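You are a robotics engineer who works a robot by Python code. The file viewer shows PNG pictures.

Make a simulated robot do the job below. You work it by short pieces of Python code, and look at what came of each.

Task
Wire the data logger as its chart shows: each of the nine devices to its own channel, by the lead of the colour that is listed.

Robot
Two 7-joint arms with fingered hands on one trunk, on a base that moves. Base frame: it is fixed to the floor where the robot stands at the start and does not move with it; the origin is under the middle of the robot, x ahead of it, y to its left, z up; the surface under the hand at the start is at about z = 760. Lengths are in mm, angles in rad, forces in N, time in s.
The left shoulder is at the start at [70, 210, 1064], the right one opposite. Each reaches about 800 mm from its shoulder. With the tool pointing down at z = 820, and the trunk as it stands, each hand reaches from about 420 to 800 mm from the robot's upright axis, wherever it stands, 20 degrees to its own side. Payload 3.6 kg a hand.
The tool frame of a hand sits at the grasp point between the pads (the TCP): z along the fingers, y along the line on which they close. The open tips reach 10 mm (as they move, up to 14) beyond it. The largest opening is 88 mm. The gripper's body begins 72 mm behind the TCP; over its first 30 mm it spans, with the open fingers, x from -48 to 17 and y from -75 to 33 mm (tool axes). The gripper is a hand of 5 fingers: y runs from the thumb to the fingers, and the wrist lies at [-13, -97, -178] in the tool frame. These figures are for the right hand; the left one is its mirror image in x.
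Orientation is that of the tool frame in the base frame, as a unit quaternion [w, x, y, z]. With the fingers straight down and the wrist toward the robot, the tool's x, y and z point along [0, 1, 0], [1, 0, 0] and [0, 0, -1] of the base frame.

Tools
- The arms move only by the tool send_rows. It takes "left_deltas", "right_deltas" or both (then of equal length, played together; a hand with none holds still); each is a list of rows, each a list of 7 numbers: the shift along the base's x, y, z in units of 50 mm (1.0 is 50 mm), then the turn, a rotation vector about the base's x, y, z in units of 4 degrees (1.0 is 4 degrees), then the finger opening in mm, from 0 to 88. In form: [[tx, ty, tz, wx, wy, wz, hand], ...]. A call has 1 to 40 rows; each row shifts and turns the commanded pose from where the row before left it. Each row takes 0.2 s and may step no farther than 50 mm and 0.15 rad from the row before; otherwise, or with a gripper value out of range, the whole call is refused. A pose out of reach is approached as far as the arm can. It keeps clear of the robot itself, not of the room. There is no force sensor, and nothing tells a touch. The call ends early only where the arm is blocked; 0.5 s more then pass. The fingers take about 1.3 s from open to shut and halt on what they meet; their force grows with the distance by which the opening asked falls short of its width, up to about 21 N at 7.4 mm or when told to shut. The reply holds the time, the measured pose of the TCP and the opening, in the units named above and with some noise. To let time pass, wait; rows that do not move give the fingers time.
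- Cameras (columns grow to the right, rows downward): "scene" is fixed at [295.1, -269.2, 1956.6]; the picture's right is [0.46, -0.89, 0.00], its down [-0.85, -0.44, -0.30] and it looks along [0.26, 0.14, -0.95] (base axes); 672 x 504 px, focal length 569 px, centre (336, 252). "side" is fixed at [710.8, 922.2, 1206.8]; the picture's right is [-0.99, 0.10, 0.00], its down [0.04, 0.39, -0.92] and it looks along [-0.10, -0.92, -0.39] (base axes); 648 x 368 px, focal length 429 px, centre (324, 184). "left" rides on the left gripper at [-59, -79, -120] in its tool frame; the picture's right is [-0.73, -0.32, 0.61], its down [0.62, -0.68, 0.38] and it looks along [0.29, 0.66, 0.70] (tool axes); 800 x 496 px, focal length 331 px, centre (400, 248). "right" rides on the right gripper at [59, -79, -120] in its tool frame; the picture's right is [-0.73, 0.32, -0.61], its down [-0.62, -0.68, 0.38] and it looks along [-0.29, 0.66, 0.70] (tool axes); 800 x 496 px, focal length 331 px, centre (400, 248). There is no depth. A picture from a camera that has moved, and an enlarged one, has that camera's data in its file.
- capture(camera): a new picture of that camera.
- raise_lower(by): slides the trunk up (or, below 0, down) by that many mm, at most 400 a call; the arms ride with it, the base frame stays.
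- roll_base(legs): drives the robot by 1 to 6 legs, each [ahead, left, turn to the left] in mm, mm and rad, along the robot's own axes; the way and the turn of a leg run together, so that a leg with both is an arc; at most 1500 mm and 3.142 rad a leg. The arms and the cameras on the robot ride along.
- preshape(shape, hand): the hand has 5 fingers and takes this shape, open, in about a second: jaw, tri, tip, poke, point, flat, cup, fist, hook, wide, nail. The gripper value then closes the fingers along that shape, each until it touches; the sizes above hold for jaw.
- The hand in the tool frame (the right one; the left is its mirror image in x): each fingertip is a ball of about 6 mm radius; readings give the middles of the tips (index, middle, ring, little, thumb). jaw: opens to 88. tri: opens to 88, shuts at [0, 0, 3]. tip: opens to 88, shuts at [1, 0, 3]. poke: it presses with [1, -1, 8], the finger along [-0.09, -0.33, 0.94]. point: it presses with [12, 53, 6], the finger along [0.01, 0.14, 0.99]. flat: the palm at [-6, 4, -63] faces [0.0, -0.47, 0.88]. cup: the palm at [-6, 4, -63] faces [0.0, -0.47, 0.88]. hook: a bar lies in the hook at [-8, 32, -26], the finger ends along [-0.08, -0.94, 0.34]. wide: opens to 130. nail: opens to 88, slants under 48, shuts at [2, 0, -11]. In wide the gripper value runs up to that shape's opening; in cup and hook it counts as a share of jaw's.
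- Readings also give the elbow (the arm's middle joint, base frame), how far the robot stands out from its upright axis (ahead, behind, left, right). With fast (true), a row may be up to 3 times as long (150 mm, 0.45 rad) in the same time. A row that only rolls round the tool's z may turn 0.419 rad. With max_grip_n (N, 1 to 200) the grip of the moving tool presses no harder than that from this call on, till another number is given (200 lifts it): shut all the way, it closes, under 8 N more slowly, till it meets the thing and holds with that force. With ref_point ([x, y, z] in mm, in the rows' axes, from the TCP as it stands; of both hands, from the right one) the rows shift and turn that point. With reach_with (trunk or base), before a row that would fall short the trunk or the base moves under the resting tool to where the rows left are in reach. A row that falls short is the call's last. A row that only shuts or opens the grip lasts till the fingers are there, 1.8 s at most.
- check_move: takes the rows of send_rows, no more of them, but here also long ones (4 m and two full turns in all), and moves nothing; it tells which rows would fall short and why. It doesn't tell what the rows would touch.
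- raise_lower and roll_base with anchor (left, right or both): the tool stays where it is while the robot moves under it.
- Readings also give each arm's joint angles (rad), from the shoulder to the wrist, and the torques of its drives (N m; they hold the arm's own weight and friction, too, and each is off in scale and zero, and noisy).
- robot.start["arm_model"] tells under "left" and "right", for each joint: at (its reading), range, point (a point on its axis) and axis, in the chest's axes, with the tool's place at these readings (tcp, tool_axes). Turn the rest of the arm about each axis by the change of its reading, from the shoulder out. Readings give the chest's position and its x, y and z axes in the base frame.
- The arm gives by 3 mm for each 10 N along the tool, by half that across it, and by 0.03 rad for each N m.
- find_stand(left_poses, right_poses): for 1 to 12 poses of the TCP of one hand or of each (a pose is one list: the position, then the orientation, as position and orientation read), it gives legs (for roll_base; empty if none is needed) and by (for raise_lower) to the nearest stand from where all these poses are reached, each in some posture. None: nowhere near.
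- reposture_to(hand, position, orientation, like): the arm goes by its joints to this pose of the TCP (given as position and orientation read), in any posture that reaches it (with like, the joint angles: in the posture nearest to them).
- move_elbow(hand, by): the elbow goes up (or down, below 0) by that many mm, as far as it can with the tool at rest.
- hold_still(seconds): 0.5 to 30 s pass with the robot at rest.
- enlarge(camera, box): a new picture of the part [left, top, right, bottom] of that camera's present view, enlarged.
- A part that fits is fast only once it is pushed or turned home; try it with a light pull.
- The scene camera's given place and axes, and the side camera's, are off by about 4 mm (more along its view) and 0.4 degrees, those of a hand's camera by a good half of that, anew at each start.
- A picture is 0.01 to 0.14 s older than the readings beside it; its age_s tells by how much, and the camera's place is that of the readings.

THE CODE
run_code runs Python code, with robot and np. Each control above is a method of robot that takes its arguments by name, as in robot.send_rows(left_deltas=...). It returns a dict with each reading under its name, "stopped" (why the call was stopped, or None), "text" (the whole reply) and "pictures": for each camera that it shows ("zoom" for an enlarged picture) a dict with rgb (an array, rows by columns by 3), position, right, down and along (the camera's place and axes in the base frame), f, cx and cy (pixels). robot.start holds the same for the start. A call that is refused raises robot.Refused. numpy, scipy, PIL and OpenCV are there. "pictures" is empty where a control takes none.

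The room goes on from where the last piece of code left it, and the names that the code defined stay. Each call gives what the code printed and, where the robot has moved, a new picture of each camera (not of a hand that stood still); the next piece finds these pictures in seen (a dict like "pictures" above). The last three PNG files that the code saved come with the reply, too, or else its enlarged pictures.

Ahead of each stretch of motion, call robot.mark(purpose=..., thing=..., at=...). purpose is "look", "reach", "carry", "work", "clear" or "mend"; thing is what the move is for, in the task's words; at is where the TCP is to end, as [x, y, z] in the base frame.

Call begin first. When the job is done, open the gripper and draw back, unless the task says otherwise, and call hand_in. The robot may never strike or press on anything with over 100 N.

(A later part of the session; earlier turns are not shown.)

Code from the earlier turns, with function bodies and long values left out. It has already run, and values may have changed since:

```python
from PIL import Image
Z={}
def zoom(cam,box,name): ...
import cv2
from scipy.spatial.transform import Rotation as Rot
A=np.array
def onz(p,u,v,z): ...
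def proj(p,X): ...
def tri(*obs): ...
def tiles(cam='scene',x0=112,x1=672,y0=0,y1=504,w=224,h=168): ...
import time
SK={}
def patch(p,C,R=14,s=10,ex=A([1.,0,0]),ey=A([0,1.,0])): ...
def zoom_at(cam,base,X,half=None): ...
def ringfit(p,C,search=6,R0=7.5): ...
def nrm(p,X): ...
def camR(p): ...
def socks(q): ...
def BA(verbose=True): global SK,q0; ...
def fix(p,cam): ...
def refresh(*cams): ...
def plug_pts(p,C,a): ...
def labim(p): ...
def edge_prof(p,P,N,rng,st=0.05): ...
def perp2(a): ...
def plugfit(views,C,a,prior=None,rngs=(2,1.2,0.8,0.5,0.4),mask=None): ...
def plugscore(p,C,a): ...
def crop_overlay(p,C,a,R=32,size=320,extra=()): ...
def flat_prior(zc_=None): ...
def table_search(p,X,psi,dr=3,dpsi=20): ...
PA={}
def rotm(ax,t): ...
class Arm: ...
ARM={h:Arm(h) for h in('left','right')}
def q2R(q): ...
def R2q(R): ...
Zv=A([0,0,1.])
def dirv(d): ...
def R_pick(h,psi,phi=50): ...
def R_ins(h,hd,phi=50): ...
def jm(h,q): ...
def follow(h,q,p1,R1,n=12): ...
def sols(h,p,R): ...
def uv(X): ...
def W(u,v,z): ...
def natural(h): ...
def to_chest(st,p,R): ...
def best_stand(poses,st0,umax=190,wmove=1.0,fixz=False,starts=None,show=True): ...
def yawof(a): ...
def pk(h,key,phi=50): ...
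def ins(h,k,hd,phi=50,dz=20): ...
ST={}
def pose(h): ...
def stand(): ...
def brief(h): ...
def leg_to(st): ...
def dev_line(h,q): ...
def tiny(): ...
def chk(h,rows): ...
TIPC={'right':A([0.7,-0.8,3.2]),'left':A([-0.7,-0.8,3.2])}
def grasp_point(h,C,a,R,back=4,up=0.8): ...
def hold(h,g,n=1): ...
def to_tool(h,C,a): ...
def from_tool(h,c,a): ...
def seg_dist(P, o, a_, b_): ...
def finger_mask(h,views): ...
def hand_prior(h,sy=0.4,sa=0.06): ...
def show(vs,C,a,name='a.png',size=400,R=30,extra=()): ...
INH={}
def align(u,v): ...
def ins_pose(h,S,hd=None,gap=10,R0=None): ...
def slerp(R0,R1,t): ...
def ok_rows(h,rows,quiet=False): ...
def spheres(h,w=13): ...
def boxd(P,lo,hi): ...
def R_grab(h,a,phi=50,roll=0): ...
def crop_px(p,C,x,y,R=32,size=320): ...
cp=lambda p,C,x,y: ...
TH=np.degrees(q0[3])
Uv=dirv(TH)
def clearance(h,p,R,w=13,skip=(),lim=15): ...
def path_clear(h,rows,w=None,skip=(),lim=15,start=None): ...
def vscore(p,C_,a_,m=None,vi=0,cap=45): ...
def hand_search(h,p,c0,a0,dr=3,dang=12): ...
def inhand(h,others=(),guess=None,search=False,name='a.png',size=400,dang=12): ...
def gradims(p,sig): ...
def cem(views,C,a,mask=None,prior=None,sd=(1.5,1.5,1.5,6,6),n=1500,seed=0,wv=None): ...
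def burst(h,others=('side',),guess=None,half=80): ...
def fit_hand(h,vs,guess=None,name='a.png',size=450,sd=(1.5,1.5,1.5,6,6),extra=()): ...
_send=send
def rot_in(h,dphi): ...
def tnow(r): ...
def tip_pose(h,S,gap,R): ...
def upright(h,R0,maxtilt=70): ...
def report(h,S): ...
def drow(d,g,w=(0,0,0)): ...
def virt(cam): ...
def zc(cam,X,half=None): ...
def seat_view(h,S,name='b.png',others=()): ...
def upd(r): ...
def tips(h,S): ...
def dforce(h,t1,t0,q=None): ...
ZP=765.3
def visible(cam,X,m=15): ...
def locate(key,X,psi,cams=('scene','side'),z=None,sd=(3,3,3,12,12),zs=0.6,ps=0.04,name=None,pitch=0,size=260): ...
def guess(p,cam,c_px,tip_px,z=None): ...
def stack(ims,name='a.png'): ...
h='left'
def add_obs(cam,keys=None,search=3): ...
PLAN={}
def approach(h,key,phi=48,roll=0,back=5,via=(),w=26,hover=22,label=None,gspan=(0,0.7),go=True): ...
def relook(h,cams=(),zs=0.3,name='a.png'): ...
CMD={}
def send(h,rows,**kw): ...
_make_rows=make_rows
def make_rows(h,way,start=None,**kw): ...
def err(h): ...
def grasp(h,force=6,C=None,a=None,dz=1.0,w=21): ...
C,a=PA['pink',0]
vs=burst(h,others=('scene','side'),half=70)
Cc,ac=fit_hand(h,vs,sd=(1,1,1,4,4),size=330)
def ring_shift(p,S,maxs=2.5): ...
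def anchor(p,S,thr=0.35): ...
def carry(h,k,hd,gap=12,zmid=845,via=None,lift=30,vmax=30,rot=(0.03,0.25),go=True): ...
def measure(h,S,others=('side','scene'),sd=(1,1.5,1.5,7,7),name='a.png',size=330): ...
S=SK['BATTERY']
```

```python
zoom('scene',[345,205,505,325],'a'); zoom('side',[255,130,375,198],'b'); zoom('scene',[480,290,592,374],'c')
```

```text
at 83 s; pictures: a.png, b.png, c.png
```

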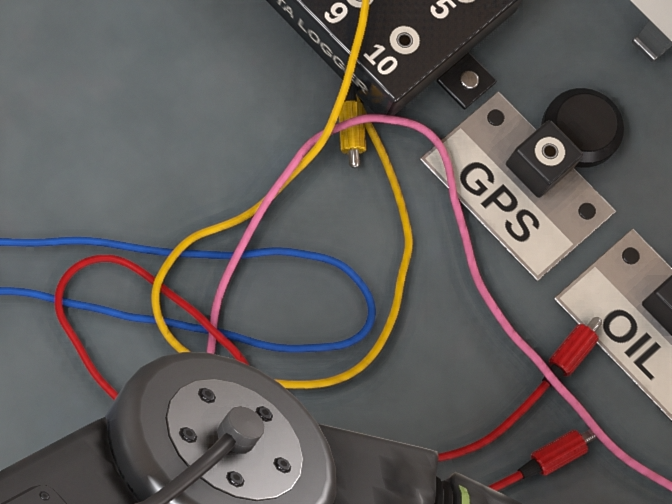

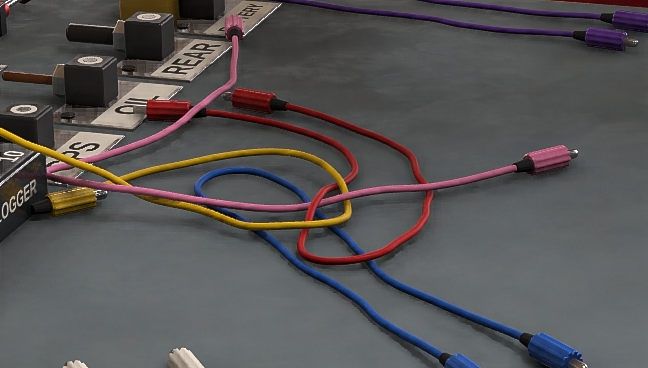

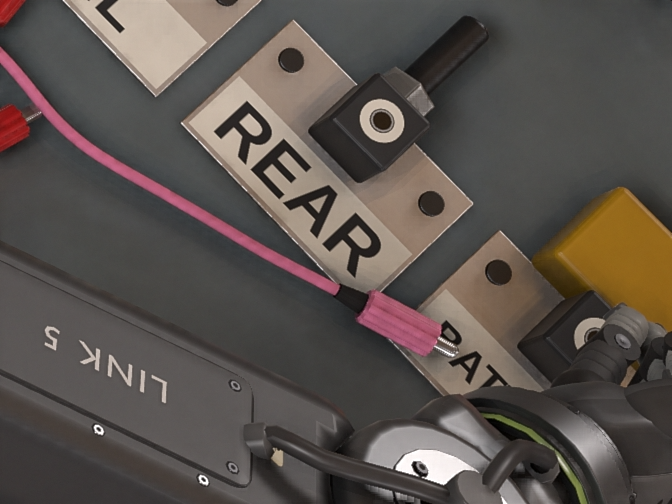

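```python
locate(('pink',0),*guess(Z['c'],'scene',(402,323),(460,351),z=767),cams=['scene','side','left'],z=767,zs=2,ps=0.15,name='a.png')
C,a=PA['pink',0]
for phi in(50,58):
  for roll in(-6,0,6):
    R=R_grab(h,a,phi,roll);G=grasp_point(h,C,a,R,back=3,up=0.5);F=spheres(h,21)[[0,17],:3]@R.T+G
    print(phi,roll,clearance(h,G,R,21),[uv(x).tolist() for x in F],ARM[h].ik(*to_chest(stand(),G,R),A(ST['left_joint angles']))[:2])
```

```text
('pink', 0) uv [ 820.2 -299.7  768. ] psi(table) -67.7 pitch -2.0 score 3.29 301 0.05
50 -6 {'table': (1.2, 0), 'REAR': (0.8, 5)} [[834.2, -291.2, 766.4], [802.8, -303.1, 771.0]] (array([ 0.50782244,  0.19826214, -0.61292925,  1.28888389,  0.12874547,
       -0.86024343,  1.43561293]), np.float64(0.005462026348539614))
50 0 {'table': (2.9, 0), 'REAR': (3.6, 5)} [[834.3, -291.2, 768.1], [802.7, -303.1, 769.2]] (array([ 0.47252687,  0.19402025, -0.62331804,  1.31354711, -0.01147917,
       -0.80846563,  1.48082531]), np.float64(0.004351960250770077))
50 6 {'table': (2.2, 17), 'REAR': (6.9, 5)} [[834.3, -291.3, 769.8], [802.7, -303.1, 767.4]] (array([ 0.43867432,  0.1859114 , -0.63032207,  1.32585478, -0.16384328,
       -0.75473963,  1.53394745]), np.float64(0.0038811791081555342))
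58 -6 {'table': (1.1, 0), 'REAR': (0.6, 5)} [[834.1, -291.2, 766.3], [802.9, -303.2, 771.1]] (array([ 0.57400435,  0.17755718, -0.65863671,  1.25455542,  0.1167655 ,
       -0.99739857,  1.40034279]), np.float64(0.009850964894887428))
58 0 {'table': (2.8, 0), 'REAR': (4.5, 5)} [[834.3, -291.2, 768.0], [802.7, -303.2, 769.3]] (array([ 0.53560322,  0.17515357, -0.67168355,  1.28870224, -0.01953972,
       -0.95576105,  1.44417075]), np.float64(0.00746437419776018))
58 6 {'table': (2.2, 17), 'REAR': (8.6, 5)} [[834.3, -291.2, 769.7], [802.7, -303.2, 767.4]] (array([ 0.49963788,  0.17008604, -0.68431488,  1.3092306 , -0.16421365,
       -0.91190012,  1.49435968]), np.float64(0.006250650283746581))
at 83 s; pictures: a.png
```

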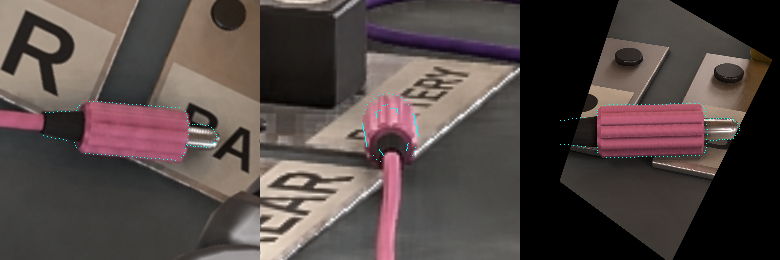

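```python
p0,R0=CMD[h];Rg=R_grab(h,a,50,6)
if approach(h,('pink',0),phi=50,roll=6,back=3,via=[(p0*0.6+C*0.4+Zv*45-Uv*10,slerp(R0,Rg,0.5))],w=24,hover=14,label='dropped pink plug'):
    robot.mark(purpose='mend',thing='dropped pink plug',at=C.tolist())
    print(err(h)); relook(h,['scene'])
    grasp(h,8,C,a,dz=0.4)
    vs=burst(h,others=(),half=70); Cc,ac=fit_hand(h,vs,sd=(1,1,1,3,3),size=400,name='b.png'); print(uv(Cc))
```

```text
19 rows; path {'table': (14.8, 17, 18)} at grasp {'table': (1.5, 17), 'REAR': (6.7, 5)}
left [ 649.8 -577.4  782.4] w 24.7 q [ 0.43  0.19 -0.63  1.39 -0.16 -0.82  1.51] elb [ 400. -199.  908.] tips [-0.2, 18.1, 3.0] [0.5, -18.0, 1.7] t 87.4
err [-0.64 -0.32 -1.85]
(array([-0.64, -0.32, -1.85]), array([ 0.61, -0.02, -0.09]))
relook shift [ 0.3 -1.8 -0.1] dpsi -2.0 score 1.82 161
closed err (array([-0.44,  0.08,  1.15]), array([ 0.59, -0.05, -0.17])) w 10.7 tips [-1.4  8.4  2.6] [ -1.3 -12.2   2.5] z [771.5 769.3] dF [ 3.6 -2.1  0.3]
t 89.8 c [-3.   -1.13  7.89] phi 47.1 ay 8.3 along 4.9 out 2.76 gap 20.6 w 10.7 score 0.67 58 0.09
[ 819.8 -301.5  767.3]
at 90 s; pictures: scene, left, side, a.png, b.png
```

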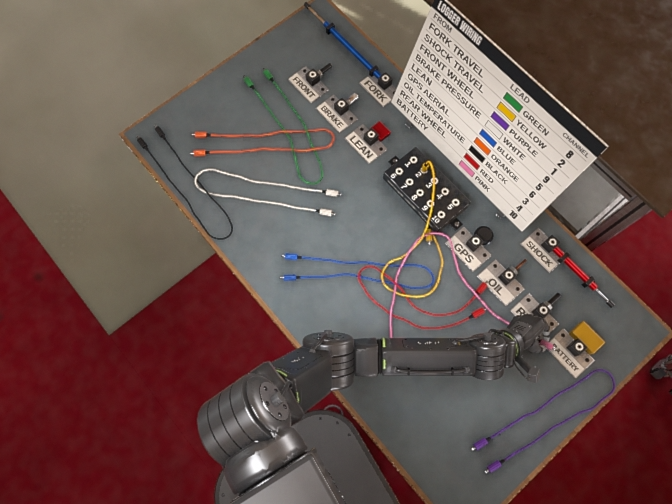

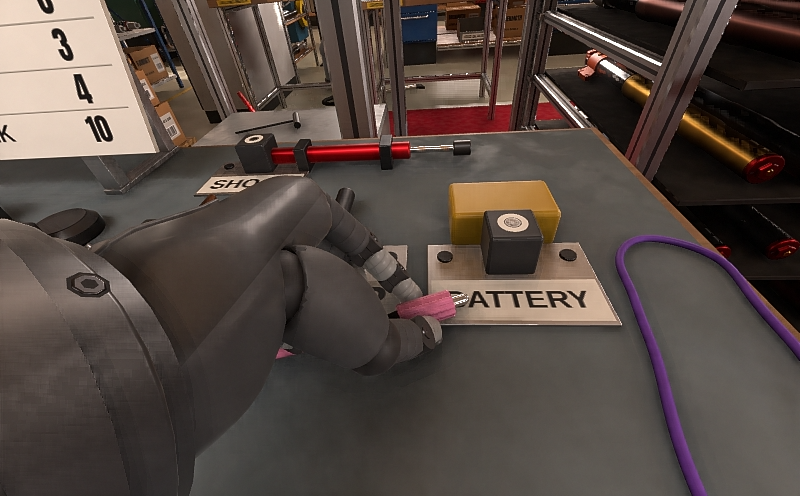

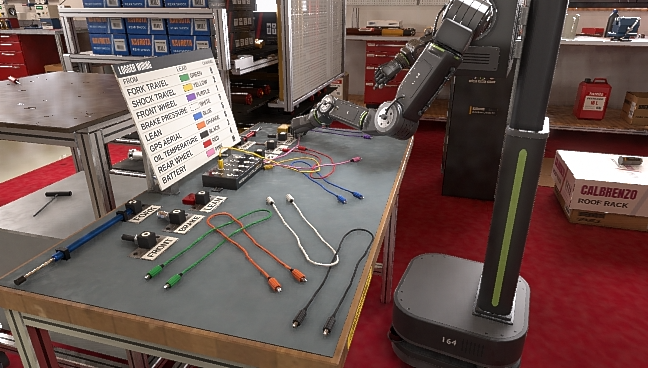

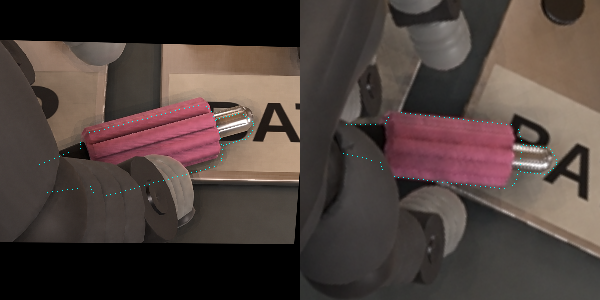

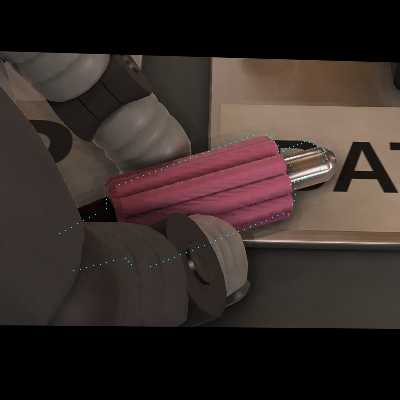

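```python
COL=['pink']
HUE={'pink':(338,0.30),'red':(0,0.5),'orange':(18,0.55),'yellow':(45,0.55),'green':(120,0.35),'blue':(220,0.45),'purple':(272,0.35)}
def simmap(p):
    key='sim'+COL[0]
    if key not in p:
        x=cv2.GaussianBlur(p['rgb'].astype(np.float32)/255,(0,0),0.8);hsv=cv2.cvtColor(x,cv2.COLOR_RGB2HSV)
        if COL[0] in HUE:
            h0,s0=HUE[COL[0]];dh=np.abs((hsv[...,0]-h0+180)%360-180)
            s=np.clip((26-dh)/10,0,1)*np.clip((hsv[...,1]-s0*0.55)/(s0*0.9),0,1)*np.clip(hsv[...,2]/0.06,0,1)
        else: s=None
        p[key]=s
    return p[key]
def featim(p):
    key='feat'+COL[0]
    if key not in p:
        x=np.sqrt(p['rgb'].astype(np.float32)/255)*255;s=simmap(p)
        p[key]=np.dstack([x,np.zeros(x.shape[:2],np.float32) if s is None else s*110]).astype(np.float32)
    return p[key]
def gradims(p,sig):
    key=('g',COL[0],round(sig,1))
    if key not in p:
        x=cv2.GaussianBlur(featim(p),(0,0),max(sig,0.7))
        p[key]=(cv2.Sobel(x,cv2.CV_32F,1,0)/8*max(sig,0.7),cv2.Sobel(x,cv2.CV_32F,0,1)/8*max(sig,0.7))
    return p[key]
def edge_strength(g,K,p):
    lum=np.linalg.norm(g[...,:3],axis=-1)
    if simmap(p) is None: return lum
    bar=(K==0)|(K>=3)
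    return np.where(bar,0.3*lum+np.maximum(-g[...,3],0),lum)
def cem(views,C,a,mask=None,prior=None,sd=(1.5,1.5,1.5,6,6),n=1500,seed=0,wv=None,sched=(0.8,0.6,0.5,0.4,0.3,0.25,0.2,0.15,0.12)):
    rg=np.random.default_rng(seed);e1,e2=perp2(a);B=A([a,e1,e2]);mu=np.zeros(5);cov=np.diag(A(sd,float)**2)
    for sg in sched:
        X=rg.multivariate_normal(mu,cov,n);X[0]=mu
        Cs=C+X[:,:3]@B;As=a+np.radians(X[:,3:4])*e1+np.radians(X[:,4:5])*e2;As/=np.linalg.norm(As,axis=1)[:,None]
        Cm,am=Cs[0],As[0];S=np.zeros(n)
        for vi,p in enumerate(views):
            P,N,K=plug_pts(p,Cm,am);ok=np.ones(len(P),bool) if mask is None else mask(vi,P,K)
            P,N,K=P[ok],N[ok],K[ok]
            if len(P)<5: continue
            t=(P-Cm)@am;rad=P-Cm-t[:,None]*am;Q=Cs[:,None]+t[None,:,None]*As[:,None]+rad[None]
            U_=proj(p,Q).astype(np.float32);dn=proj(p,P+N*0.1)-proj(p,P);dn/=np.linalg.norm(dn,axis=1)[:,None];dn=dn.astype(np.float32)
            ppm=p['f']/np.linalg.norm(Cm-p['position']);gx,gy=gradims(p,sg*ppm)
            g=cv2.remap(gx,U_[...,0],U_[...,1],cv2.INTER_LINEAR)*dn[None,:,0:1]+cv2.remap(gy,U_[...,0],U_[...,1],cv2.INTER_LINEAR)*dn[None,:,1:2]
            g=edge_strength(g,K[None],p);w=np.where(K==1,1.2,np.where(K==3,1.5,1.0))
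            S+=(g/(g+12))@w/60*(1 if wv is None else wv[vi])
        if prior is not None: S-=0.01*prior(Cs,As)
        el=X[np.argsort(-S)[:n//15]];mu=el[:n//40].mean(0);cov=np.cov(el.T)*1.3+np.diag([.05,.05,.05,.2,.2])**2
    an=a+np.radians(mu[3])*e1+np.radians(mu[4])*e2
    return C+mu[:3]@B,an/np.linalg.norm(an),S.max()
def fit_hand(h,vs,guess=None,name='a.png',size=450,sd=(1.5,1.5,1.5,6,6),extra=(),ntry=3,sy=0.6,sa=0.08):
    Cc,ac=from_tool(h,*(guess or INH[h]));m=finger_mask(h,vs);p,R=pose(h);F=A(ST[h+'_fingertips']);M=(F[0]+F[4])/2;Mw=p+R@M;y=R[:,1]
    def pr(Cs,As):
        d=Mw-Cs;d=d-(d*As).sum(1)[:,None]*As;return (d@y/sy)**2+(As@y/sa)**2
    Cc,ac,s_=max((cem(vs,Cc,ac,m,pr,sd,seed=i,n=1200) for i in range(ntry)),key=lambda o:o[2])
    c,a=to_tool(h,Cc,ac);INH[h]=(c,a);n=A([-a[2]*np.sign(a[0]),0,abs(a[0])])
    print('t',ST['time'],'c',np.round(c,2),'phi',round(np.degrees(np.arctan2(abs(a[0]),a[2])),1),'ay',round(np.degrees(a[1]),1),'along',round((c-M)@a,2),'out',round((c-M)@n,2),'gap',round(np.linalg.norm(F[0]-F[4]),1),'w',ST[h+'_gripper_width'],'score',round(s_,2),[round(vscore(q,Cc,ac,m,i)) for i,q in enumerate(vs)])
    if name: show(vs,Cc,ac,name,size=size,extra=extra)
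    return Cc,ac
t0=time.time();Cc,ac=fit_hand(h,vs,sd=(1,1,1,4,4),size=500,name='b.png');print(time.time()-t0,uv(Cc),ac)
Image.fromarray((simmap(vs[0])[::2,::2]*255).astype(np.uint8)).save('a.png')
```

```text
t 89.8 c [-2.96 -1.57  5.98] phi 47.6 ay 2.1 along 3.52 out 1.44 gap 20.6 w 10.7 score 0.7 [41]
1.050306797027588 [ 818.8 -300.6  768.7] [ 0.04732958 -0.99547602 -0.08238571]
at 90 s; pictures: b.png, a.png
```

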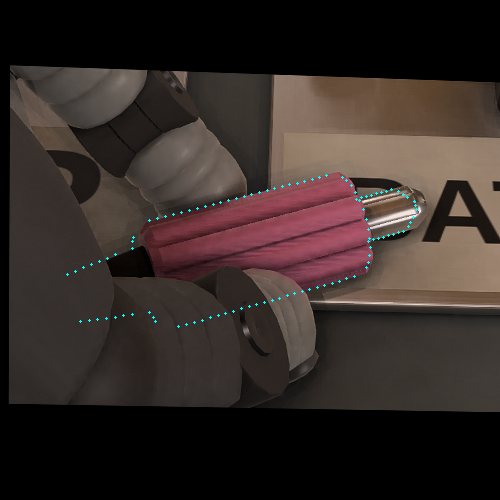

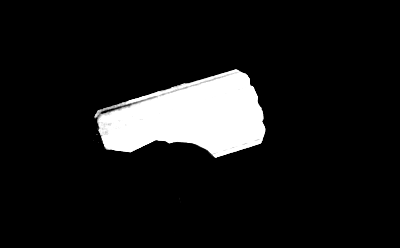

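```python
p0,R0=CMD[h];R1=rotm(Zv,np.radians(-14))@R0
way=[(p0+W(-12,-15,20),slerp(R0,R1,.3)),(W(790,-380,800),R1),(W(790,-430,802),R1),(W(800,-385,812),R1)]
rows=[drow([0,0,3],0)]+make_rows(h,way,vmax=16,start=(p0+Zv*3,R0));print(len(rows),path_clear(h,rows))
if ok_rows(h,rows):
    robot.mark(purpose='carry',thing='pink plug to BATTERY',at=(SK['BATTERY']+Zv*38).tolist())
    send(h,rows);vs=burst(h,others=('side',),half=70); Cc,ac=fit_hand(h,vs,sd=(1.5,1.5,1.5,7,7),size=330); print(err(h))
```

```text
16 {'table': (6.6, 17, 0), 'REAR': (9.7, 5, 0)}
t 93.8 c [-1.41 -1.3   8.32] phi 53.6 ay -1.1 along 3.47 out 4.17 gap 22.2 w 9.7 score 1.15 [45, 33]
(array([-0.13,  0.06,  0.5 ]), array([ 0.46, -0.06, -0.14]))
at 94 s; pictures: scene, left, side, a.png
```

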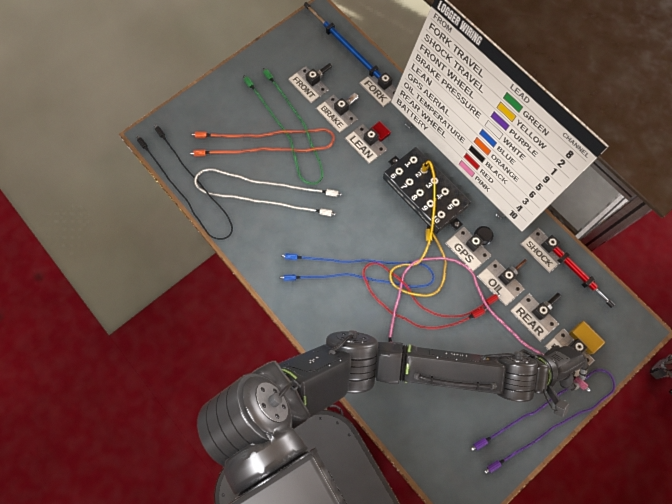

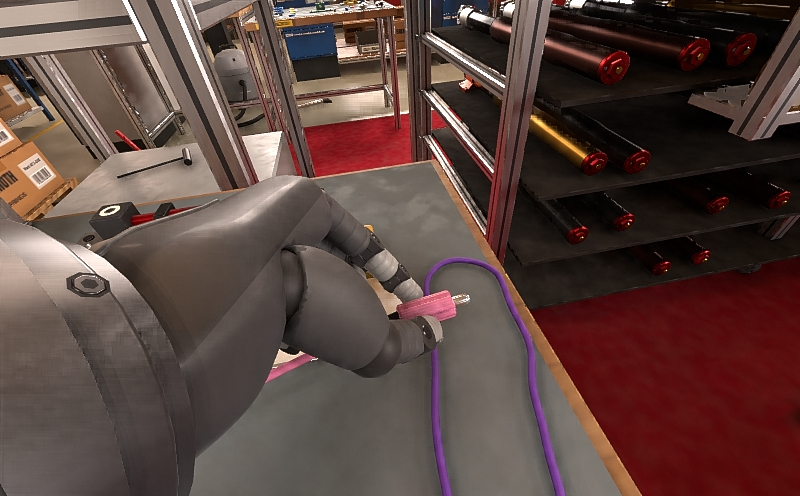

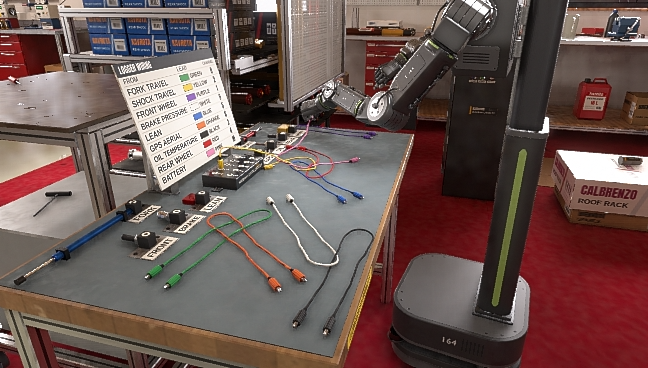

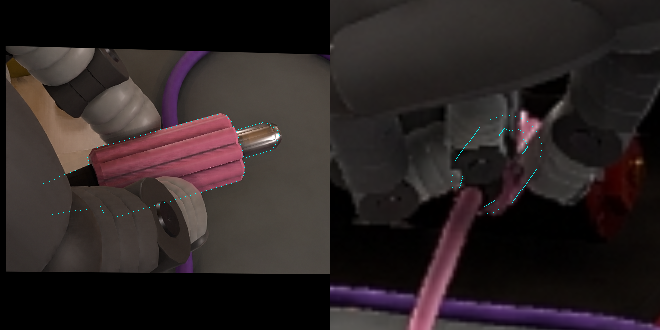

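```python
fit_hand(h,vs[:1],guess=(A([-2.96,-1.57,5.98]),A([-0.738,0.036,0.674])),sd=(1,1,1,4,4),name=None,sy=0.3,sa=0.04)
S=SK['BATTERY'];p0,R0=CMD[h];p1,R1=ins_pose(h,S,8,gap=10)
rows=make_rows(h,[(p0*.45+p1*.55+Zv*25,slerp(R0,R1,.6)),(p1+Zv*6,slerp(R0,R1,.97)),(p1,R1)],wmax=0.135);print(len(rows),path_clear(h,rows))
if ok_rows(h,rows):
    send(h,rows); measure(h,S); print(err(h))
```

```text
t 93.8 c [-1.31 -1.02  8.74] phi 50.7 ay 0.6 along 3.86 out 4.39 gap 22.2 w 9.7 score 0.68 [44]
18 {}
  ring left [0.8 1.3 0.6] 0.22;  ring side [1.7 0.4 0.8] 0.24;  ring scene [-1.1 -0.7 -0.3] 0.13;
t 98.1 c [-3.84 -2.83  7.37] phi 33.2 ay -0.9 along 4.87 out -0.27 gap 8.4 w 0.0 score 0.69 [19, 26, 20]
tip-socket u,v,z [2.77 1.5  9.76] tilt u,v [17.   3.9]
(array([-1.38, -1.01, -0.23]), array([ 0.09, -0.25, -0.26]))
at 99 s; pictures: scene, left, side, a.png
```

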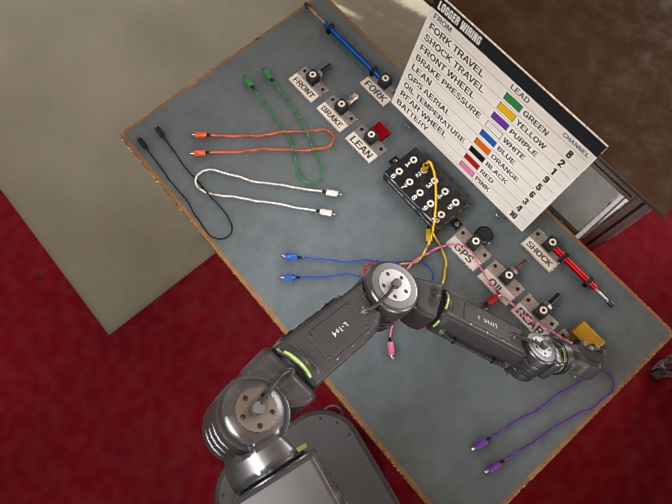

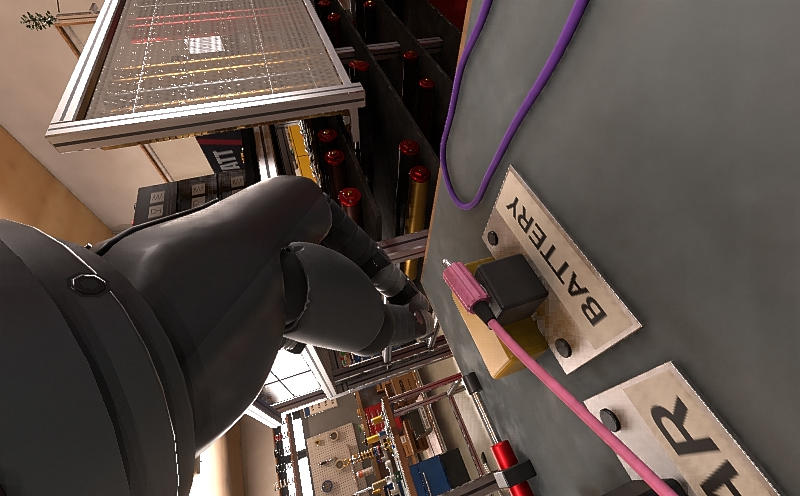

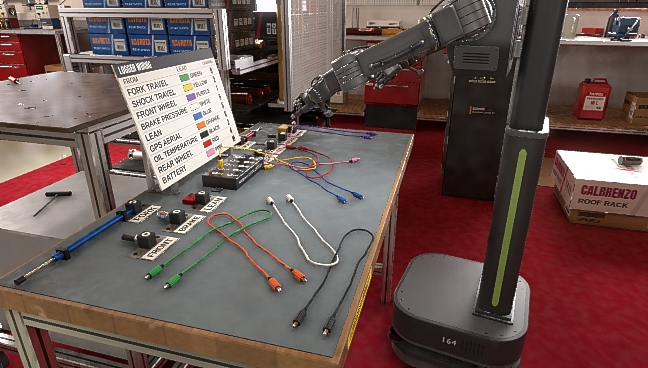

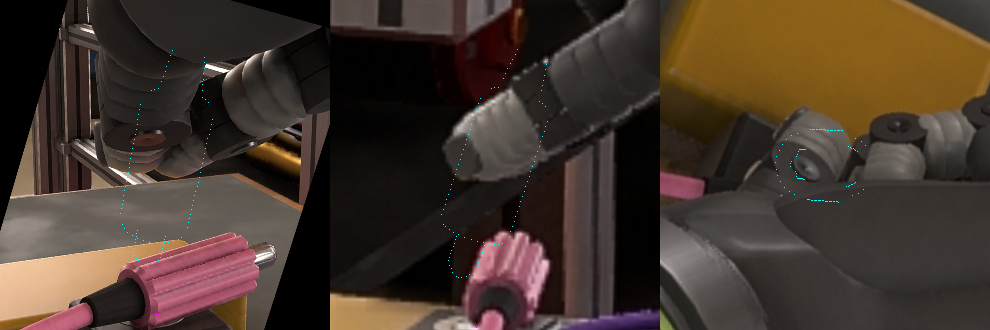

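```python
vs=[zc(h,S+Zv*10,half=80),zc('side',S+Zv*10)]
X,e=tri(crop_px(vs[0],S+Zv*10,165,165,R=30,size=330),crop_px(vs[1],S+Zv*10,165,165,R=30,size=330))
C=onz(fix(virt(h),h),468,288,S[2]+9); T=onz(fix(virt(h),h),445,261,S[2]+14); print(uv(C),uv(T),uv(S))
locate(('pink',0),W(*uv(S)[:2],S[2]+8)+W(-2,-5,0),TH-90,cams=['left','side'],z=S[2]+8,zs=4,ps=0.3,pitch=15,name='a.png',size=450,sd=(3,3,3,10,10))
C,a=PA['pink',0]
for back in(0,3):
 for phi in(45,52):
  for roll in(-10,0,10):
    R=R_grab(h,a,phi,roll);G=grasp_point(h,C,a,R,back=back,up=-0.4);F=spheres(h,21)[[0,17],:3]@R.T+G
    q,e,_=ARM[h].ik(*to_chest(stand(),G,R),A([.5,.2,-.6,1.3,0,-.8,1.5]))
    print(back,phi,roll,clearance(h,G,R,21),[uv(x-S).tolist() for x in F],np.round(q,1),round(e))
```

```text
[ 850.8 -350.2  796.1] [ 848.5 -366.5  801.1] [ 860.  -346.   787.1]
('pink', 0) uv [ 855.9 -349.9  794.8] psi(table) -79.5 pitch 4.1 score 2.11 208 0.07
0 45 -10 {'BATTERY': (-2.2, 0)} [[11.7, -1.8, 4.1], [-21.1, -6.2, 10.9]] [ 0.8  0.2 -0.8  0.9  0.7 -0.6  1.1] 0
0 45 0 {'BATTERY': (0.6, 0)} [[12.0, -1.5, 6.9], [-21.5, -6.5, 7.8]] [ 0.7  0.2 -0.8  1.   0.4 -0.5  1.3] 0
0 45 10 {'BATTERY': (3.2, 17)} [[11.8, -1.4, 9.8], [-21.3, -6.7, 4.8]] [ 0.6  0.2 -0.7  1.   0.1 -0.4  1.4] 0
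0 52 -10 {'BATTERY': (-2.3, 0)} [[11.7, -1.7, 4.0], [-21.1, -6.3, 10.9]] [ 0.8  0.1 -0.8  0.9  0.6 -0.7  1.1] 0
0 52 0 {'BATTERY': (0.5, 0)} [[12.0, -1.5, 6.9], [-21.4, -6.5, 7.9]] [ 0.7  0.2 -0.8  1.   0.4 -0.6  1.3] 0
0 52 10 {'BATTERY': (3.3, 17)} [[11.8, -1.3, 9.7], [-21.3, -6.7, 4.9]] [ 0.6  0.1 -0.7  1.1  0.  -0.5  1.4] 0
3 45 -10 {'BATTERY': (-2.4, 0)} [[11.2, 1.2, 3.9], [-21.7, -3.3, 10.6]] [ 0.7  0.2 -0.8  0.9  0.7 -0.6  1.1] 0
3 45 0 {'BATTERY': (0.4, 0)} [[11.5, 1.4, 6.7], [-22.0, -3.5, 7.6]] [ 0.7  0.2 -0.8  1.   0.4 -0.5  1.2] 0
3 45 10 {'BATTERY': (3.2, 0)} [[11.2, 1.6, 9.5], [-21.8, -3.7, 4.6]] [ 0.6  0.2 -0.7  1.1  0.1 -0.4  1.4] 0
3 52 -10 {'BATTERY': (-2.5, 0)} [[11.2, 1.2, 3.8], [-21.7, -3.3, 10.7]] [ 0.8  0.2 -0.8  0.9  0.6 -0.7  1.1] 0
3 52 0 {'BATTERY': (0.3, 0)} [[11.4, 1.5, 6.6], [-22.0, -3.6, 7.7]] [ 0.7  0.2 -0.8  1.   0.4 -0.6  1.2] 0
3 52 10 {'BATTERY': (3.2, 0)} [[11.2, 1.6, 9.5], [-21.8, -3.8, 4.6]] [ 0.6  0.2 -0.7  1.1  0.  -0.5  1.4] 0
at 101 s; pictures: a.png
```

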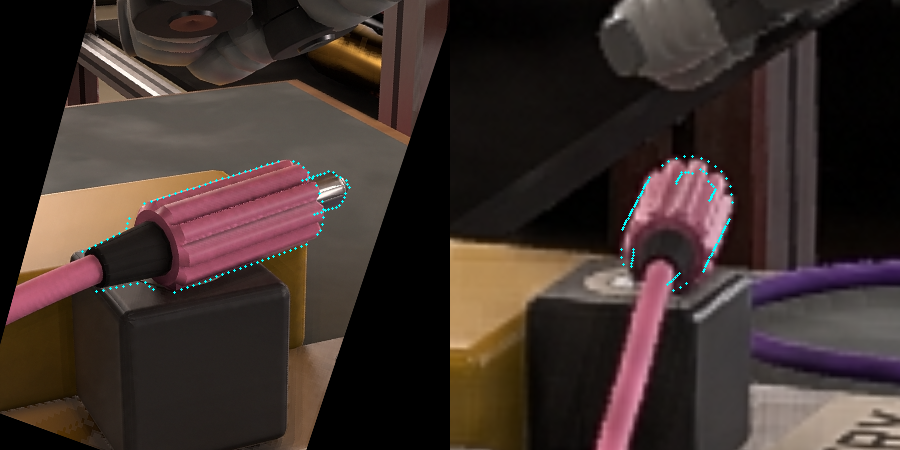

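```python
p0,R0=CMD[h];Rg=R_grab(h,a,48,8)
if approach(h,('pink',0),phi=48,roll=8,back=2,via=[(p0+Zv*18-Uv*5,slerp(R0,Rg,0.45))],w=24,hover=14,label='dropped pink plug'):
    robot.mark(purpose='mend',thing='dropped pink plug',at=C.tolist())
    print(err(h)); locate(('pink',0),C,yawof(a),cams=['left','side','scene'],z=C[2],zs=1.5,ps=0.15,pitch=5,name='a.png',size=400,sd=(1,1,1,5,5))
```

```text
20 rows; path {} at grasp {'BATTERY': (3.3, 0)}
left [ 665.3 -637.8  810.1] w 22.0 q [ 0.57  0.13 -0.61  1.15  0.16 -0.51  1.23] elb [ 419. -237.  931.] tips [-0.9, 18.8, 3.5] [0.1, -18.7, 3.3] t 107.5
err [-0.59 -0.03 -0.37]
(array([-0.59, -0.03, -0.37]), array([ 0.38, -0.23, -0.08]))
('pink', 0) uv [ 856.7 -353.5  793.6] psi(table) -76.5 pitch 2.4 score 2.61 270 0.06
at 108 s; pictures: scene, left, side, a.png
```

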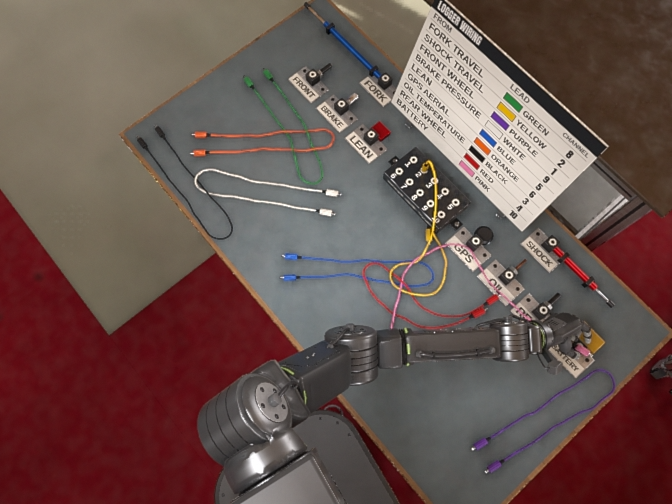

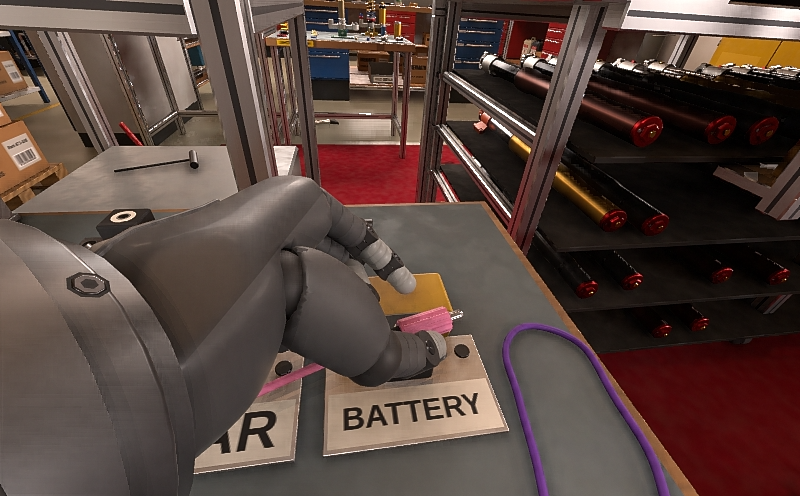

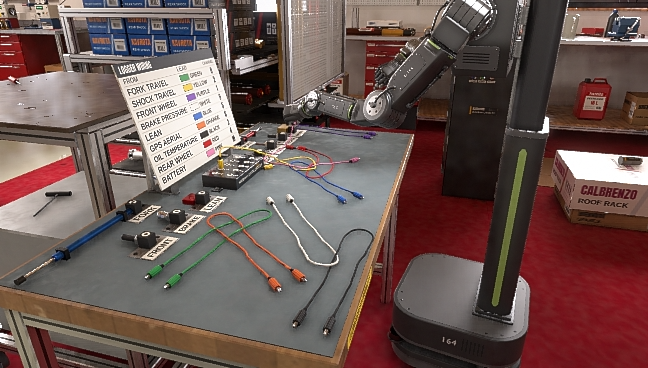

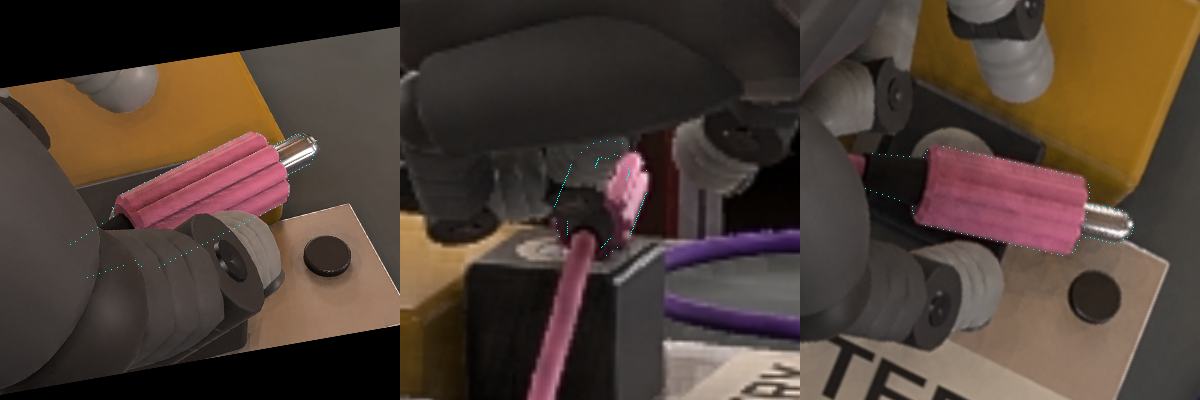

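```python
MN={'right':A([0.7,-0.3,3.1]),'left':A([-0.8,-1.0,3.1])}
def fit_hand(h,vs,guess=None,name='a.png',size=450,sd=(1.5,1.5,1.5,6,6),extra=(),ntry=3,sy=0.5,sa=0.08):
    Cc,ac=from_tool(h,*(guess or INH[h]));m=finger_mask(h,vs);p,R=pose(h);F=A(ST[h+'_fingertips']);M=MN[h];Mw=p+R@M;y=R[:,1]
    def pr(Cs,As):
        d=Mw-Cs;d=d-(d*As).sum(1)[:,None]*As;return (d@y/sy)**2+(As@y/sa)**2
    Cc,ac,s_=max((cem(vs,Cc,ac,m,pr,sd,seed=i,n=1200) for i in range(ntry)),key=lambda o:o[2])
    c,a=to_tool(h,Cc,ac);INH[h]=(c,a);n=A([-a[2]*np.sign(a[0]),0,abs(a[0])])
    print('t',ST['time'],'c',np.round(c,2),'phi',round(np.degrees(np.arctan2(abs(a[0]),a[2])),1),'ay',round(np.degrees(a[1]),1),'along',round((c-M)@a,2),'out',round((c-M)@n,2),'gap',round(np.linalg.norm(F[0]-F[4]),1),'w',ST[h+'_gripper_width'],'score',round(s_,2),[round(vscore(q,Cc,ac,m,i)) for i,q in enumerate(vs)])
    if name: show(vs,Cc,ac,name,size=size,extra=extra)
    return Cc,ac
TIPC['left']=MN['left'];TIPC['right']=MN['right']
PLAN[h].update(roll=6,back=2);C,a=PA['pink',0]
grasp(h,7,C,a,dz=-0.6)
vs=burst(h,others=('scene','side'),half=70); Cc,ac=fit_hand(h,vs,sd=(1,1,1,3,3),size=400); print(uv(Cc)); fit_hand(h,vs[:1],sd=(1,1,1,3,3),name=None,sy=0.2,sa=0.03)
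```

```text
closed err (array([-0.24, -0.53, -0.5 ]), array([ 0.23, -0.35,  0.28])) w 14.0 tips [ 0.1 14.8  4.4] [-1.6 -9.9  0.9] z [792.6 793.6] dF [ 3.2 -0.6  1.8]
t 110.3 c [-2.44  1.58  0.56] phi 45.2 ay 3.1 along -0.49 out -2.96 gap 25.0 w 14.0 score 1.49 [39, 40, 4]
[ 858.2 -351.   795.7]
t 110.3 c [-3.06 -0.94 -3.79] phi 48.9 ay 1.8 along -2.82 out -6.67 gap 25.0 w 14.0 score 0.7 [42]
at 110 s; pictures: scene, left, side, a.png
```

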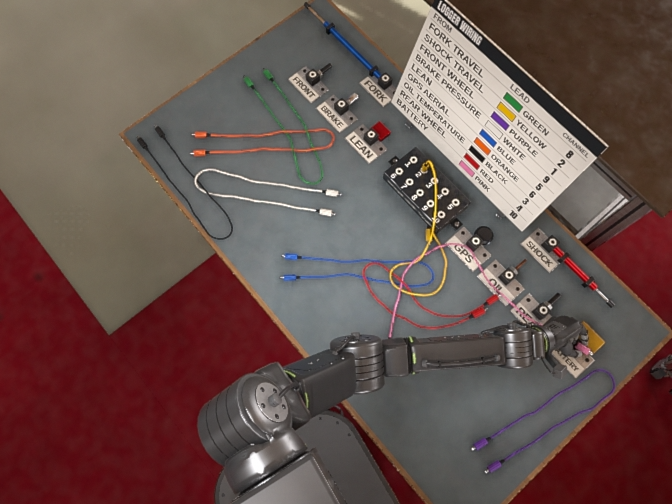

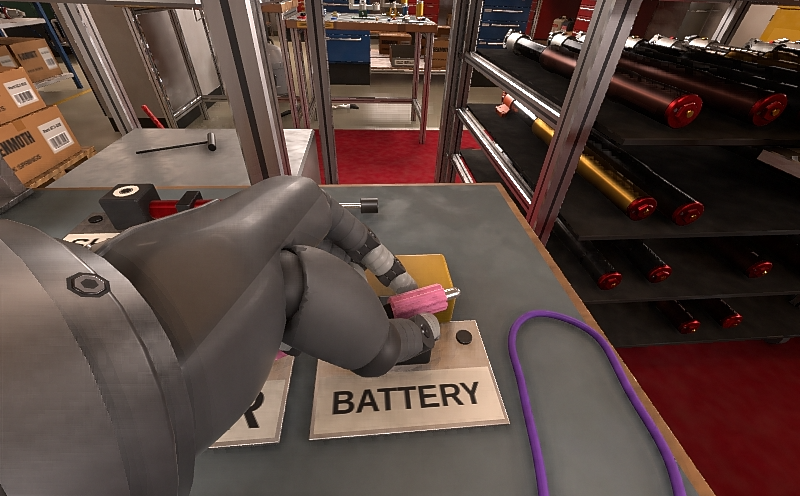

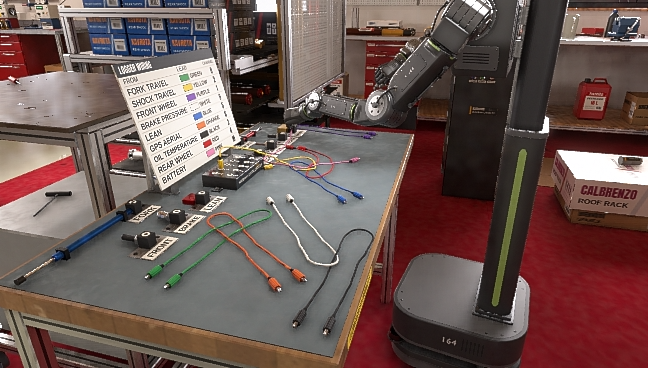

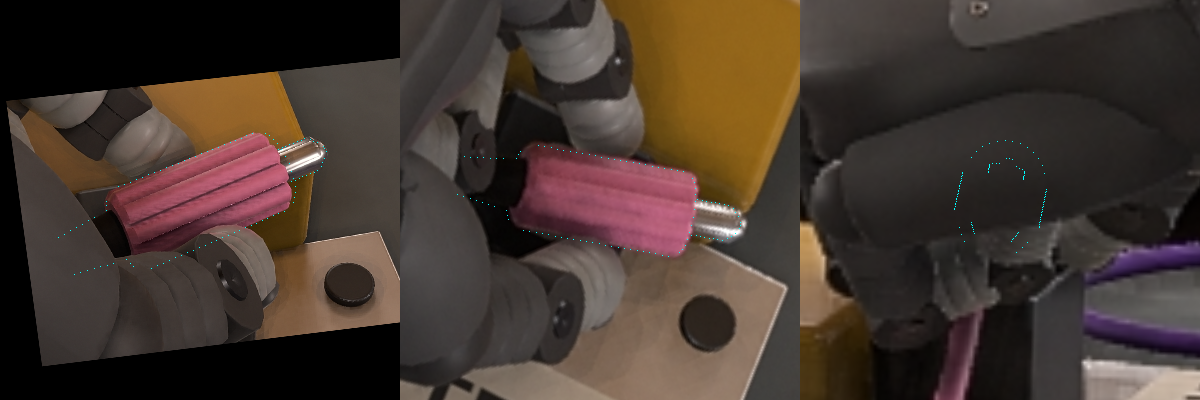

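```python
send(h,[drow([0,0,0.8],0)]*2+hold(h,0)); p_,R_=pose(h);F=A(ST[h+'_fingertips']);print(err(h),F[0],F[4],np.round((p_+F@R_.T)[[0,4],2],1))
INH[h]=to_tool(h,Cc,ac)
vs=burst(h,others=('scene',),half=70); Cc,ac=fit_hand(h,vs,sd=(1,1.5,1.5,3,3),size=400,sy=1.5); print(uv(Cc))
```

```text
(array([-0.04, -0.63, -1.8 ]), array([ 0.32, -0.28,  0.25])) [-0.3 13.5  3.7] [ -1.1 -11.1   0.6] [793.5 793.6]
t 111.1 c [-1.9   1.59  0.75] phi 44.7 ay 3.9 along -0.72 out -2.43 gap 24.8 w 13.9 score 1.65 [41, 40]
[ 858.5 -350.8  795.5]
at 111 s; pictures: scene, side, a.png
```

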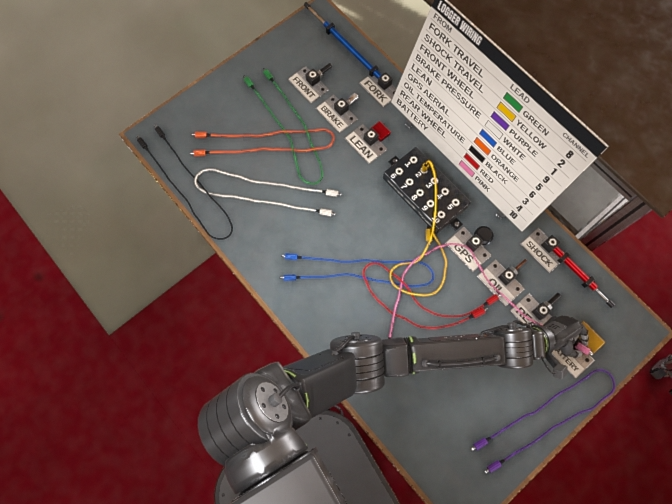

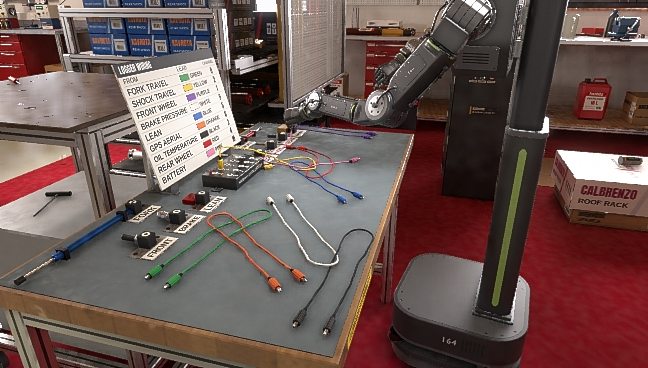

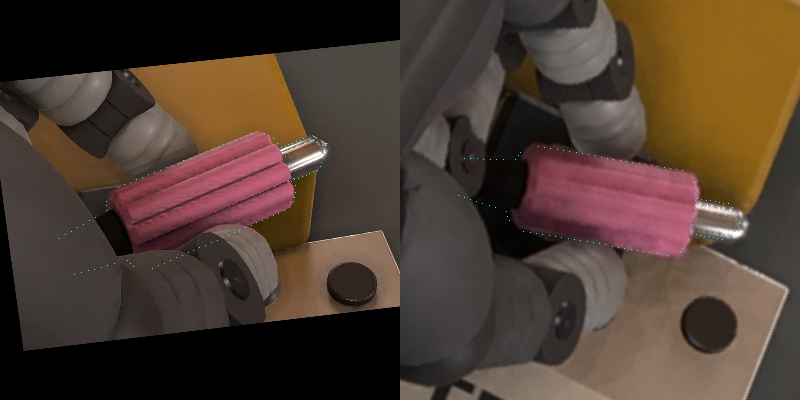

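```python
send(h,[drow([0,0,1.0],0)]*4+hold(h,0)); p_,R_=pose(h);F=A(ST[h+'_fingertips']);print(err(h),F[0],F[4],np.round((p_+F@R_.T)[[0,4],2],1))
vs=burst(h,others=('scene',),half=70); Cc,ac=fit_hand(h,vs,sd=(1.5,1.5,1.5,4,4),size=400,sy=1.5); print(uv(Cc))
```

```text
(array([-0.24,  0.67, -1.5 ]), array([ 0.32, -0.28,  0.25])) [-0.3 10.5  5.4] [ -0.5 -10.5   2.1] [796.3 796.5]
t 112.6 c [-3.33 -1.05 -0.25] phi 55.2 ay -0.8 along 0.16 out -4.19 gap 21.3 w 11.7 score 1.89 [42, 40]
[ 855.2 -350.6  801.2]
at 113 s; pictures: scene, left, side, a.png
```

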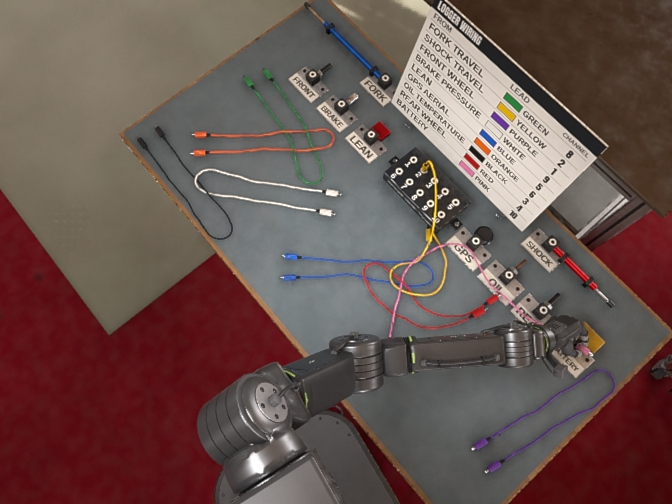

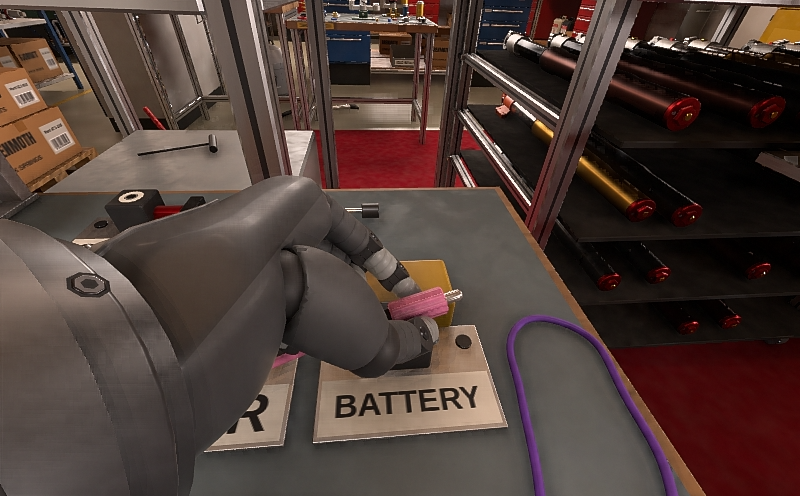

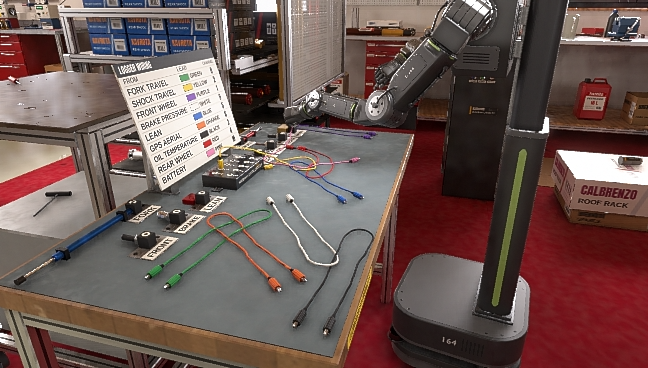

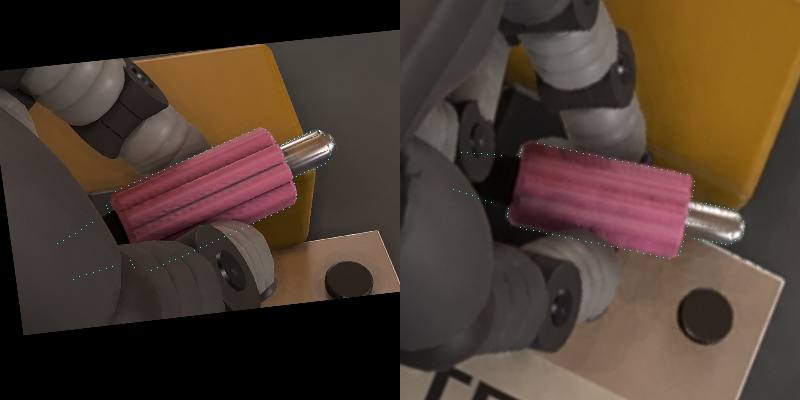

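```python
robot.mark(purpose='carry',thing='pink plug to BATTERY',at=(S+Zv*35).tolist())
p0,R0=CMD[h];p1,R1=ins_pose(h,S,8,gap=10)
rows=make_rows(h,[(p0+Zv*18,slerp(R0,R1,.1)),(p0*.5+p1*.5+Zv*24,slerp(R0,R1,.45))],wmax=0.14);print(len(rows),path_clear(h,rows))
send(h,rows);F=A(ST[h+'_fingertips']);print(F[0],F[4])
vs=burst(h,others=('scene','side'),half=70); Cc,ac=fit_hand(h,vs,sd=(1.5,2,2,7,7),size=400,sy=1.0,ntry=2)
```

```text
9 {'BATTERY': (7.7, 17, 0)}
[ 0.3 10.1  3.7] [ -1.1 -10.9   2.5]
t 115.2 c [-1.54 -0.56  1.02] phi 69.3 ay 0.5 along -0.04 out -2.2 gap 21.1 w 9.9 score 1.38 [42, 17, 38]
at 116 s; pictures: scene, left, side, a.png
```

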